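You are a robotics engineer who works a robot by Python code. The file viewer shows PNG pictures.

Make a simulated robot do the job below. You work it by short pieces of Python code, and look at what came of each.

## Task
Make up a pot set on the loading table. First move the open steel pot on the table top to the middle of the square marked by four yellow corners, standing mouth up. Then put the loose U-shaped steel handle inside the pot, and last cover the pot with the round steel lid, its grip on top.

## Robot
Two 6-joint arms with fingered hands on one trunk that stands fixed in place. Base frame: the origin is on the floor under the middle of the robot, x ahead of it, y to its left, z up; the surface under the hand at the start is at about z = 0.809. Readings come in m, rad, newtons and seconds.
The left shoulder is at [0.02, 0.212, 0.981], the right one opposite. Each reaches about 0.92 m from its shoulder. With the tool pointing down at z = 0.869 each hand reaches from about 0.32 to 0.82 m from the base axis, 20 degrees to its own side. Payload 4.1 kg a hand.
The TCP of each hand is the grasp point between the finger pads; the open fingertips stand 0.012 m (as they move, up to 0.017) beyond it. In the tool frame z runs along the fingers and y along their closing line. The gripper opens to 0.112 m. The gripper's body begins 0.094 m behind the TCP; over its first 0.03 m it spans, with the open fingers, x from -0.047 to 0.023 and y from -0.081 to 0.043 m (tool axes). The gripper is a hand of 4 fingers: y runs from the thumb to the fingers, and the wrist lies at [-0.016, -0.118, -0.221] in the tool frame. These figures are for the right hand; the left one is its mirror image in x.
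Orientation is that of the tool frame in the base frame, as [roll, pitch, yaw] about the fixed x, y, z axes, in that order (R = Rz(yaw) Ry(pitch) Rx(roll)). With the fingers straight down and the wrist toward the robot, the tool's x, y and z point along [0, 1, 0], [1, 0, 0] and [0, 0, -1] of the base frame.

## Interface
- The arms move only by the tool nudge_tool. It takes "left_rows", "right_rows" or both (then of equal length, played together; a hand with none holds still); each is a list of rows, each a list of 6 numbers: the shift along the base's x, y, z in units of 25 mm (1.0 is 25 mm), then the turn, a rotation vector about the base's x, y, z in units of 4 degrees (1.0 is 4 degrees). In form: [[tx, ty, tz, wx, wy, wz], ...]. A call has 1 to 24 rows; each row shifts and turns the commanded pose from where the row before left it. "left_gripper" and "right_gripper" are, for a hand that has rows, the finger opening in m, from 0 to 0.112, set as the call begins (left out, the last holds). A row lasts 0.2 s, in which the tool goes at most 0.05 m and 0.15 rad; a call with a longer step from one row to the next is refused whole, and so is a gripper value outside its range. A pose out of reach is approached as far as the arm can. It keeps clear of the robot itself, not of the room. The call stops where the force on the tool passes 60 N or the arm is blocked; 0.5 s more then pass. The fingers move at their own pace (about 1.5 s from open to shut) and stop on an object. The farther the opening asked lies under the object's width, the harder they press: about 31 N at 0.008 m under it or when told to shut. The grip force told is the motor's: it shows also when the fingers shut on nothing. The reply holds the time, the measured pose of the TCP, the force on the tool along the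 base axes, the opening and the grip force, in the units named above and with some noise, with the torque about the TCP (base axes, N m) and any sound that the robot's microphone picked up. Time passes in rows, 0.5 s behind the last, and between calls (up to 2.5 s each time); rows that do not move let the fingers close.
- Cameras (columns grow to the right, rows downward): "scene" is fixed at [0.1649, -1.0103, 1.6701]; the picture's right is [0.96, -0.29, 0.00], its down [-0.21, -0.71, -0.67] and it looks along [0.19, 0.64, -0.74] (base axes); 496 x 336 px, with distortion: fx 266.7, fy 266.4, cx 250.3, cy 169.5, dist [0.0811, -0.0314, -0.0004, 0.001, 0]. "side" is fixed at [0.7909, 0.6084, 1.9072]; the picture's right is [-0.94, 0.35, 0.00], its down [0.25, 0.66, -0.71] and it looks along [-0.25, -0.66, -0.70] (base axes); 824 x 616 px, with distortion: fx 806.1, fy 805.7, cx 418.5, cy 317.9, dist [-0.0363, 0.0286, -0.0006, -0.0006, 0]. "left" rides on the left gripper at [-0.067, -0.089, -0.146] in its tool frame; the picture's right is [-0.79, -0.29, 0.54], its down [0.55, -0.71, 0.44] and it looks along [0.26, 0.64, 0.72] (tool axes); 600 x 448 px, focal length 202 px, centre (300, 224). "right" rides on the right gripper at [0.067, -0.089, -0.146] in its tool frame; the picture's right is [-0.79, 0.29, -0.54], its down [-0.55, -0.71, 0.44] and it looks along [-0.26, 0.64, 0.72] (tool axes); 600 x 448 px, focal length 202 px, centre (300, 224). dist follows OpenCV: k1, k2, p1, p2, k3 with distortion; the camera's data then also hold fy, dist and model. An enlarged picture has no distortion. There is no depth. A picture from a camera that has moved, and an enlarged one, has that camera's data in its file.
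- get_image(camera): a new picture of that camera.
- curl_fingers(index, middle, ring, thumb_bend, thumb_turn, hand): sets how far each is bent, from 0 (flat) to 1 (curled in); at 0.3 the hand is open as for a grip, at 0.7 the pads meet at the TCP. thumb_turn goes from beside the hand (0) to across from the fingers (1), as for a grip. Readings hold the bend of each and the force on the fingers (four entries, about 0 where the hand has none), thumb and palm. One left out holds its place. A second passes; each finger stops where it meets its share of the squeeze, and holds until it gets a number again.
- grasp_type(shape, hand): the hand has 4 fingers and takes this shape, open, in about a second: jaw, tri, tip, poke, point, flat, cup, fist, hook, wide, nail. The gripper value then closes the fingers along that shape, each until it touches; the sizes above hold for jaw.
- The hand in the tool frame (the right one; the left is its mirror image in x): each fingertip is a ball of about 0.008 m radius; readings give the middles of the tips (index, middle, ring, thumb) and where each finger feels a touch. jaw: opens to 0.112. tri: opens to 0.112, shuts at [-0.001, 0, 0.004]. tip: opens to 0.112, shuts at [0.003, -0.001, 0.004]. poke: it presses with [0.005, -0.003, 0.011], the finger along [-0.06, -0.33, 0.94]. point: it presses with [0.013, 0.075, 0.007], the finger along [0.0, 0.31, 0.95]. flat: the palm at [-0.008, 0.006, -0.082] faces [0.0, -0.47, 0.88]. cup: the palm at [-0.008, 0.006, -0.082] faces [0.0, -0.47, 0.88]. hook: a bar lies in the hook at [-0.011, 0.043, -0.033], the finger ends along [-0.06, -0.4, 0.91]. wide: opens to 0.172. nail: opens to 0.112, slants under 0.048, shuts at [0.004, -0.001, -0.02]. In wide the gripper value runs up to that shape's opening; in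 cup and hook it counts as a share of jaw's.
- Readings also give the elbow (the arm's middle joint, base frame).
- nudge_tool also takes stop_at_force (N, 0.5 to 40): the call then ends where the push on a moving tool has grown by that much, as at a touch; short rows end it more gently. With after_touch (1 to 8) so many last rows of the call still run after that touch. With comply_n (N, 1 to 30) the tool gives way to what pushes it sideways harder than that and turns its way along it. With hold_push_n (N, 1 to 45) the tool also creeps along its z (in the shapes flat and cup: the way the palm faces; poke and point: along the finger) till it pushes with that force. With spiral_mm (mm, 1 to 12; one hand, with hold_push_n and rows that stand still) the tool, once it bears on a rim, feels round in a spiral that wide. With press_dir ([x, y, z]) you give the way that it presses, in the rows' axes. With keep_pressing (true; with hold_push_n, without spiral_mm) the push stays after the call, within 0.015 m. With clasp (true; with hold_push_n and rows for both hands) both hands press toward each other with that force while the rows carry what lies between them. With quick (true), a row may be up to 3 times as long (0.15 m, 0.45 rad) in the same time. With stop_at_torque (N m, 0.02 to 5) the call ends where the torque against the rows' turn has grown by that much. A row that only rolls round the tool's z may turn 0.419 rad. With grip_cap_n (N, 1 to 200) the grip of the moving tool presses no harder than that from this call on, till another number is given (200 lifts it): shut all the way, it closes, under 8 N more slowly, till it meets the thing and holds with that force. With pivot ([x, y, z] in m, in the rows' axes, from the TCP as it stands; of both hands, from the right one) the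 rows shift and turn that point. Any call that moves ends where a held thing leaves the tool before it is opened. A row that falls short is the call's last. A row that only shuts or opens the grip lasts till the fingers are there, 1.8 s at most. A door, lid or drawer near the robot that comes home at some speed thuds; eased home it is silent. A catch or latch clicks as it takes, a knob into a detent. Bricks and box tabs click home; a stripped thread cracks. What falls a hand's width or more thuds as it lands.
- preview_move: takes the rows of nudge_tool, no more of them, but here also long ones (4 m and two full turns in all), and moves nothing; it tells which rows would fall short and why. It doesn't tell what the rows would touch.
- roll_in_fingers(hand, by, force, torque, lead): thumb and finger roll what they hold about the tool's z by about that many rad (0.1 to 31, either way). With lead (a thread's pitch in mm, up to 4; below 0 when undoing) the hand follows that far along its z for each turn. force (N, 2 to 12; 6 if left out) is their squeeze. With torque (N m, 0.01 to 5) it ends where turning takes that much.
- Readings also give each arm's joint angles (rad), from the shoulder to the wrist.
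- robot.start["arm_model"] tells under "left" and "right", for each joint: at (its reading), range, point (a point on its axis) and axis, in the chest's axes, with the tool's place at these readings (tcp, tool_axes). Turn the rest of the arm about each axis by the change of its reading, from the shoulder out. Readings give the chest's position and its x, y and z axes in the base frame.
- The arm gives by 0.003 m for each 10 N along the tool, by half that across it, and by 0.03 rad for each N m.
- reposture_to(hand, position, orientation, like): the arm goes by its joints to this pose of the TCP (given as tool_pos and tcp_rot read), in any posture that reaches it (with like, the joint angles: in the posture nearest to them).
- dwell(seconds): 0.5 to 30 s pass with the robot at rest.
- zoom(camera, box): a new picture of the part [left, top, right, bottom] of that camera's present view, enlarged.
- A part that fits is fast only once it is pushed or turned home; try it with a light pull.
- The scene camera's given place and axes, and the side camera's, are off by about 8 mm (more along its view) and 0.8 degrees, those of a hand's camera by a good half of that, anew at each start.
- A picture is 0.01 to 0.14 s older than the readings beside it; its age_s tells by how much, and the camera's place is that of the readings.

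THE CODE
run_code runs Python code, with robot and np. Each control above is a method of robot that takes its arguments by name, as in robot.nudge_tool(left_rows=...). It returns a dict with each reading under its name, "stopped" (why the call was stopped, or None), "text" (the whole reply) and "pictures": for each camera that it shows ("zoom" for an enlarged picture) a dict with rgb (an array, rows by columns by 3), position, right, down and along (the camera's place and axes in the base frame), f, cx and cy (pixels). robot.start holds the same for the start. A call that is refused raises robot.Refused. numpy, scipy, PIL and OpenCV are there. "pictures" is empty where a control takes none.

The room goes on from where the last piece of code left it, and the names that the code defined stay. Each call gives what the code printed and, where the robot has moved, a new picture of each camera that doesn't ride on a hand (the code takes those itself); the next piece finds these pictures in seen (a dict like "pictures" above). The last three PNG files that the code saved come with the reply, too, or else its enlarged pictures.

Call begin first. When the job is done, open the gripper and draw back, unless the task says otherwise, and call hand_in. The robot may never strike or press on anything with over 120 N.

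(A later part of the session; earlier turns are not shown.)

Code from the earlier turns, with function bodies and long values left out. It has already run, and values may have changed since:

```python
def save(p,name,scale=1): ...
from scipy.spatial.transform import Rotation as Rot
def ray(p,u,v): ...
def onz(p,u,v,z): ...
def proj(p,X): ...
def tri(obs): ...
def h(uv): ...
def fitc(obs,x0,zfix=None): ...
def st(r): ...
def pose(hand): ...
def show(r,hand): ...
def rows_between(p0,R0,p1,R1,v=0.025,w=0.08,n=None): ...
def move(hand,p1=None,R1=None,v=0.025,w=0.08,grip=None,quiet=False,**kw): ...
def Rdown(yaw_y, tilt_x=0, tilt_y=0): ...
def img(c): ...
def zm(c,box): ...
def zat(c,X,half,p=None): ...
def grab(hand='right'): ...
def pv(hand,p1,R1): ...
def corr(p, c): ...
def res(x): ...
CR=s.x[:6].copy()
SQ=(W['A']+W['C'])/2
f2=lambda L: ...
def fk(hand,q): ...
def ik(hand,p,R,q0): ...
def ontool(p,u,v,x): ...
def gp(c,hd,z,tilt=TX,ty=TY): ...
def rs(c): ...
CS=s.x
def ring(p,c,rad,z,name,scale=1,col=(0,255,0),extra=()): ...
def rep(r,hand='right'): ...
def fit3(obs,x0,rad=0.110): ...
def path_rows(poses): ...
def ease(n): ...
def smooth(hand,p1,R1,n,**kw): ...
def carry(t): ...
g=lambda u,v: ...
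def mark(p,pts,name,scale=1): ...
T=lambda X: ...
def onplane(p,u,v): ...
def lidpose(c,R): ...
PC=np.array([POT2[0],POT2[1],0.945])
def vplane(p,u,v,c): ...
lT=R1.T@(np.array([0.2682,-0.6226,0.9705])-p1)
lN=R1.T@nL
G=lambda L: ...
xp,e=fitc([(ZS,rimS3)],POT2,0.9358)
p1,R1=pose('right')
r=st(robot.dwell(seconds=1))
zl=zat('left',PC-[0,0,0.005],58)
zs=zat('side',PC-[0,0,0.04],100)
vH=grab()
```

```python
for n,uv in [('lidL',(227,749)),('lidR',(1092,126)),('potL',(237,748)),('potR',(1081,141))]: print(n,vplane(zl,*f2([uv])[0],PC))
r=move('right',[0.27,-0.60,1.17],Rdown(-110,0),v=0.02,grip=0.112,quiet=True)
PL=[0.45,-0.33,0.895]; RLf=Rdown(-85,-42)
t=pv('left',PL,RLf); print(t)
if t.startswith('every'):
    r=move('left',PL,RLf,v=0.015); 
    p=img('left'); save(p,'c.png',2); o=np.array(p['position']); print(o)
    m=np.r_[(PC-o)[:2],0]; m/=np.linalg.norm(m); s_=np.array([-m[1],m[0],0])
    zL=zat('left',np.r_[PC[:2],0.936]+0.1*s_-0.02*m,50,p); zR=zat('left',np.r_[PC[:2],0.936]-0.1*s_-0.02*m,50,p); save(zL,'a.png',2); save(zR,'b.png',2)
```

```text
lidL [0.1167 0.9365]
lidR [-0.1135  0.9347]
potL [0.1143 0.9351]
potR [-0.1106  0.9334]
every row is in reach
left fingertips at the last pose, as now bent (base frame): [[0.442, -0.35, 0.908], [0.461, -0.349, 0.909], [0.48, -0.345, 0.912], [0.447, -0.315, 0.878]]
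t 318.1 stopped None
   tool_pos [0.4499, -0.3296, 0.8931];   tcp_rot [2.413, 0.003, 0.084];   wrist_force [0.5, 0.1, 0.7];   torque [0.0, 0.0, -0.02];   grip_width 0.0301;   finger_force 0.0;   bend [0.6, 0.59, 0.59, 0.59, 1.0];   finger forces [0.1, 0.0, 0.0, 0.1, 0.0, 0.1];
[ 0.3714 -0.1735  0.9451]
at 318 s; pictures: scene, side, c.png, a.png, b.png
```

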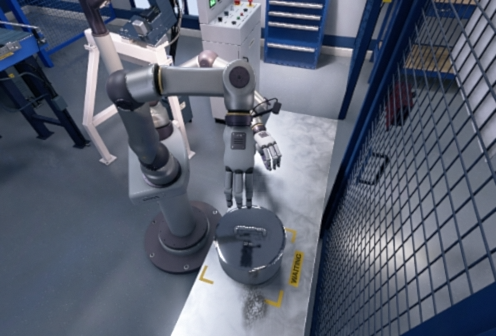

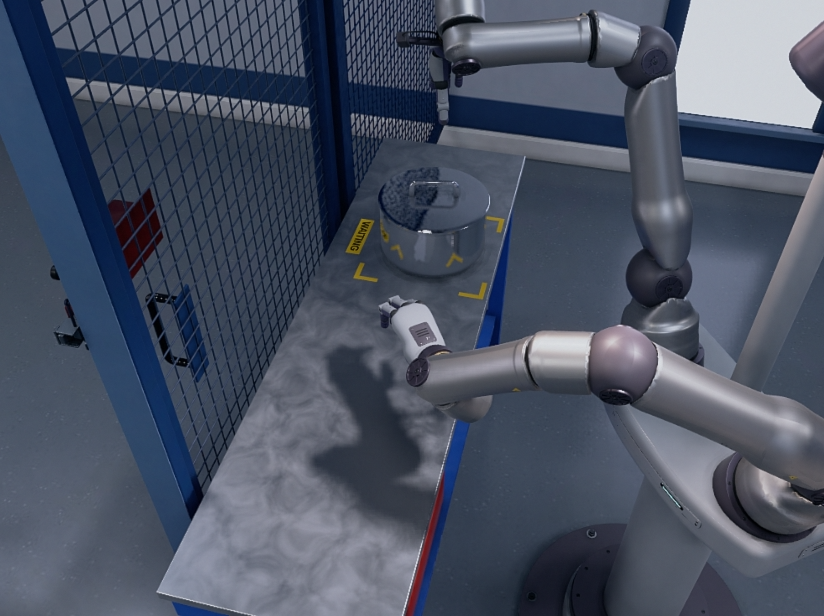

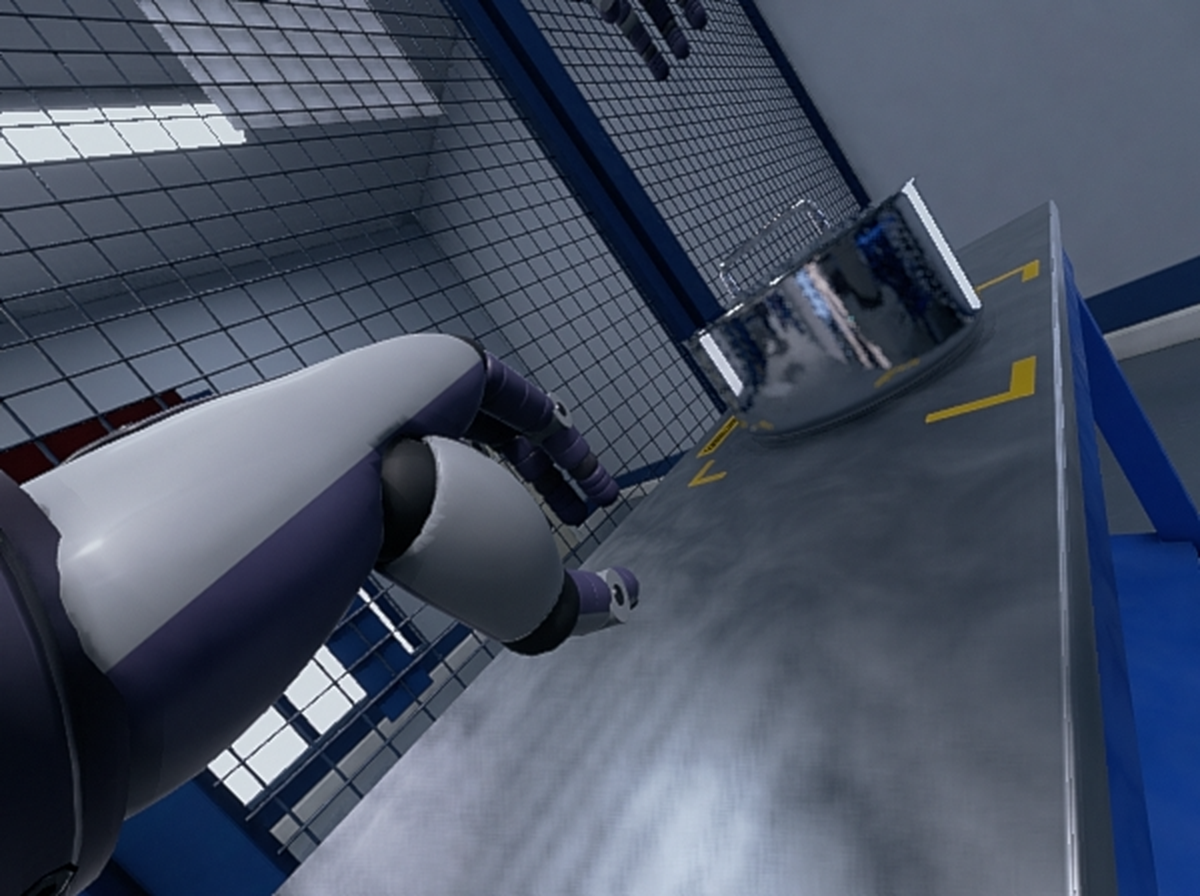

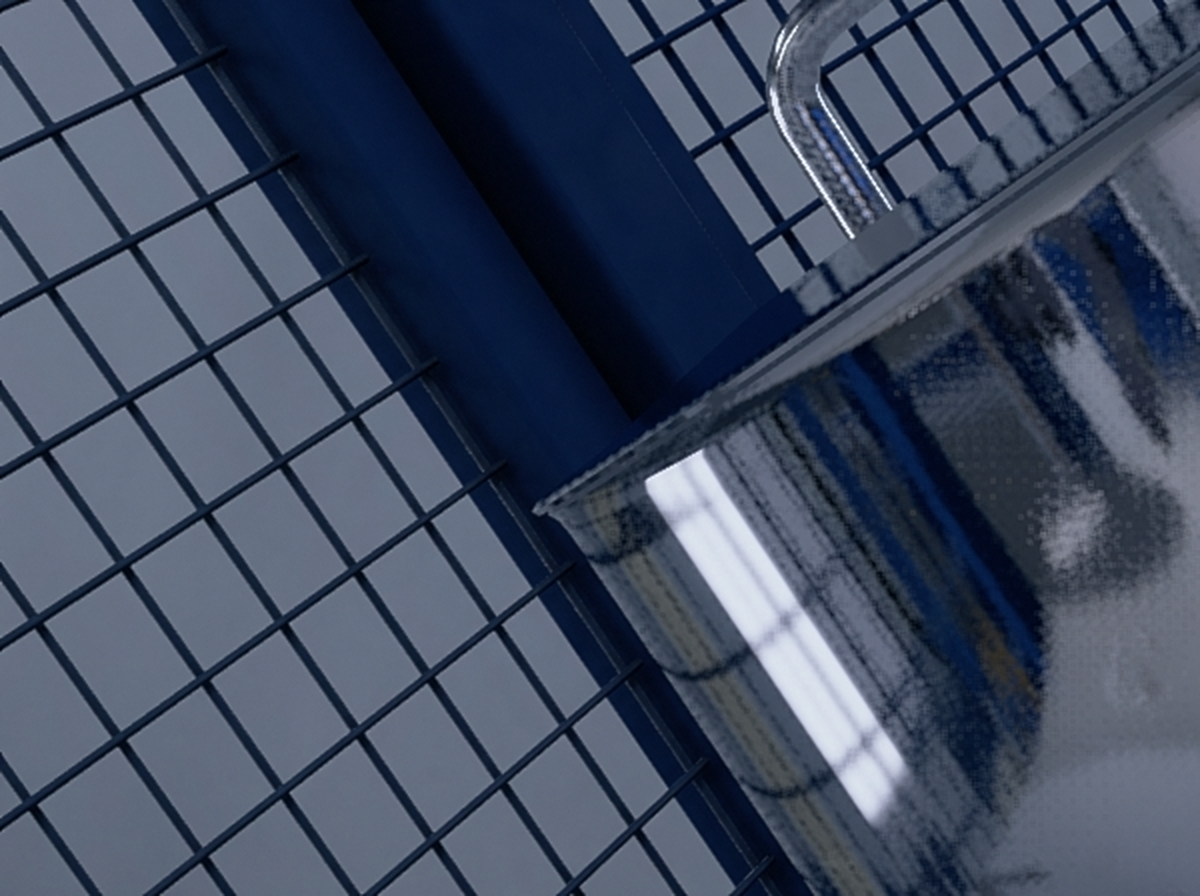

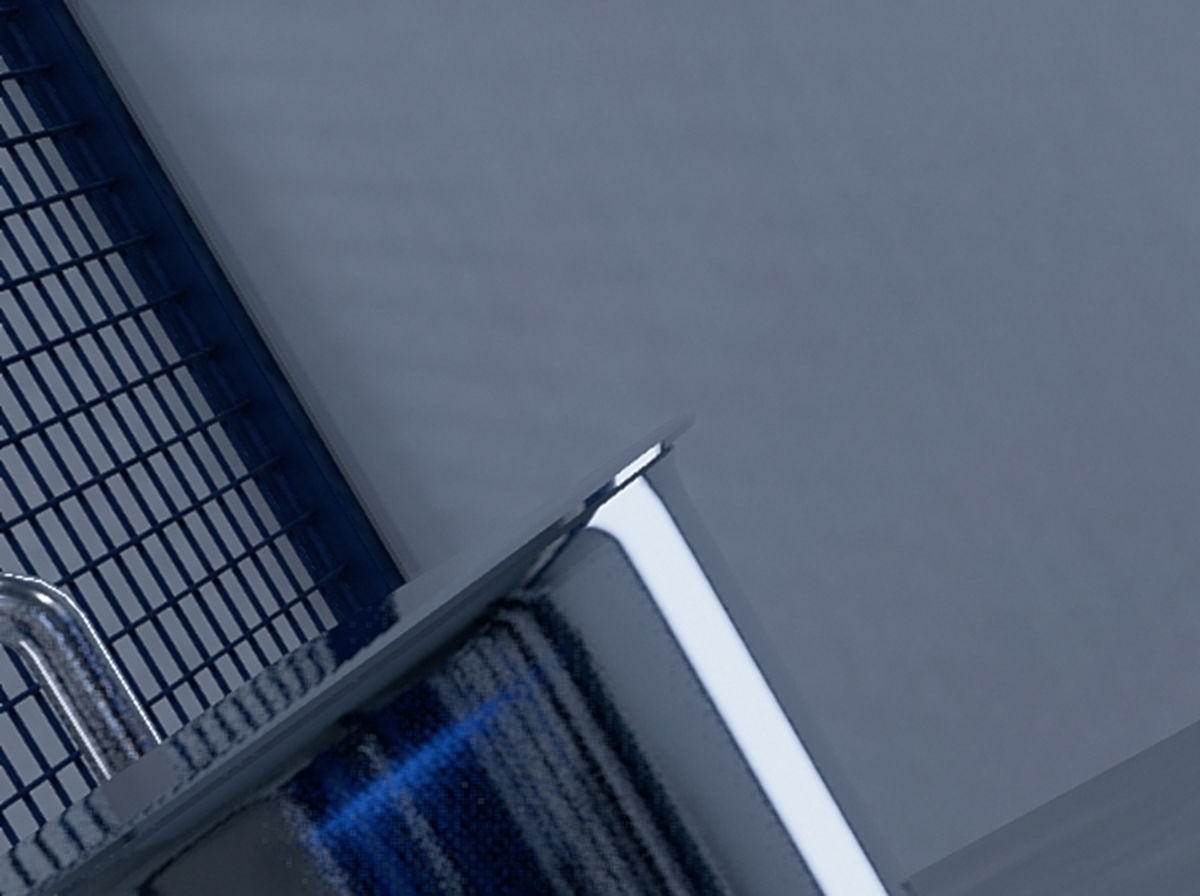

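```python
r=move('left',[0.47,-0.05,1.0],Rdown(-70,-25),v=0.02,quiet=True)
r=move('left',[0.42,0.15,1.15],Rdown(-35,0),grip=0.112,quiet=True); show(r,'left')
t=pv('right',[0.40,-0.42,1.20],Rdown(-50,0)); print(t)
if t.startswith('every'): r=move('right',[0.40,-0.42,1.20],Rdown(-50,0),grip=0.112)
r=st(robot.dwell(seconds=2))
zs=zat('side',PC-[0,0,0.07],120); ring(corr(zs,CS),SQ,0.1135,0.937,'b.png'); zb=zat('scene',PC-[0,0,0.07],95); save(zb,'c.png',2)
print('pot to square middle',np.linalg.norm(xp[:2]-SQ[:2]))
```

```text
t 324.4 stopped None
   tool_pos [0.4175, 0.1501, 1.1503];   tcp_rot [3.14, -0.004, 0.966];   wrist_force [-0.3, -0.2, 0.5];   torque [-0.02, -0.03, -0.04];   grip_width 0.1121;   finger_force 0.1;   bend [0.3, 0.3, 0.3, 0.3, 0.97];   finger forces [0.1, 0.0, 0.1, 0.1, 0.0, 0.0];
every row is in reach
right fingertips at the last pose, as now bent (base frame): [[0.45, -0.46, 1.198], [0.433, -0.475, 1.197], [0.415, -0.49, 1.202], [0.358, -0.371, 1.2]]
t 327.6 stopped None
   tool_pos [0.3999, -0.4188, 1.2036];   tcp_rot [3.138, -0.001, 0.709];   wrist_force [-0.2, 0.7, -0.5];   torque [-0.03, 0.02, 0.0];   grip_width 0.1077;   finger_force 0.0;   bend [0.3, 0.3, 0.3, 0.33, 0.97];   finger forces [0.1, 0.0, 0.1, 0.0, 0.0, 0.0];
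pot to square middle 0.001669521938160073
at 330 s; pictures: scene, side, b.png, c.png
```

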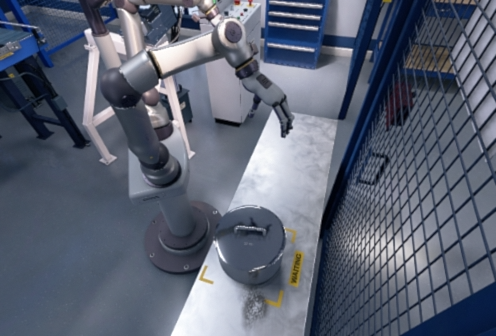

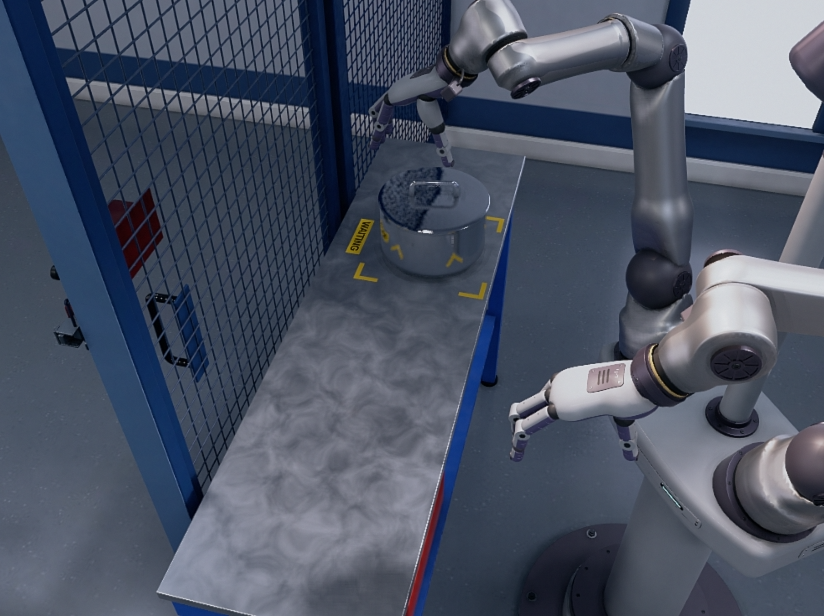

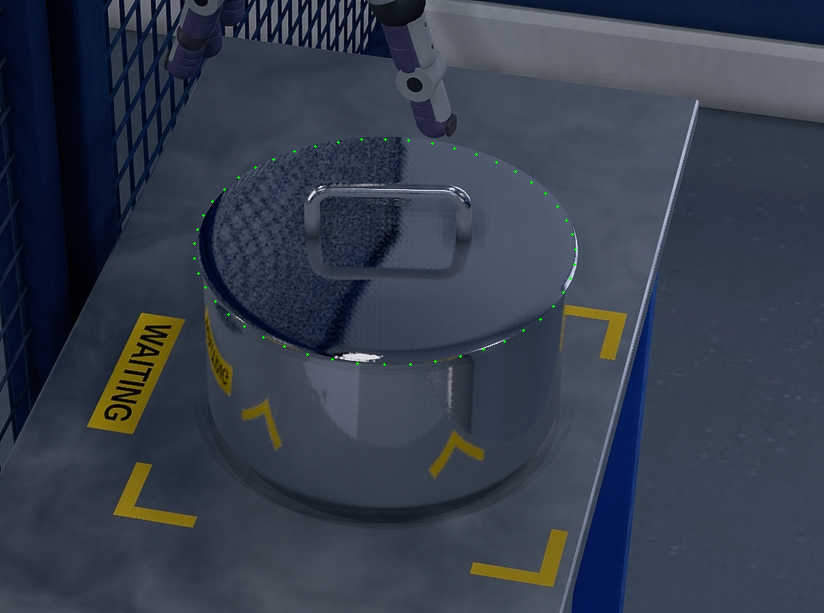

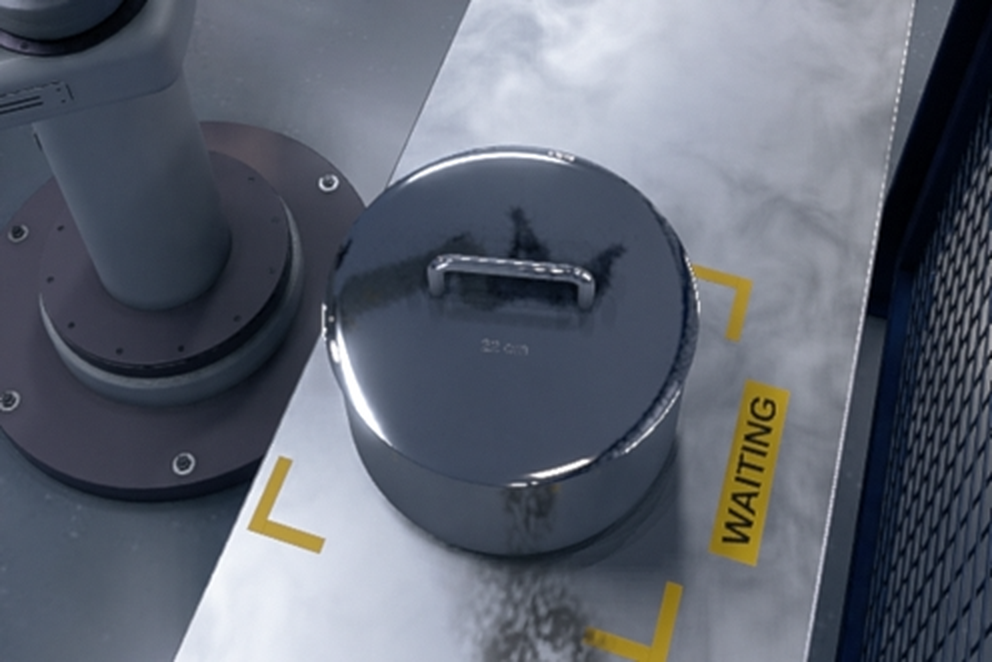

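Request:
hand_in()

```text
Handed in.
```

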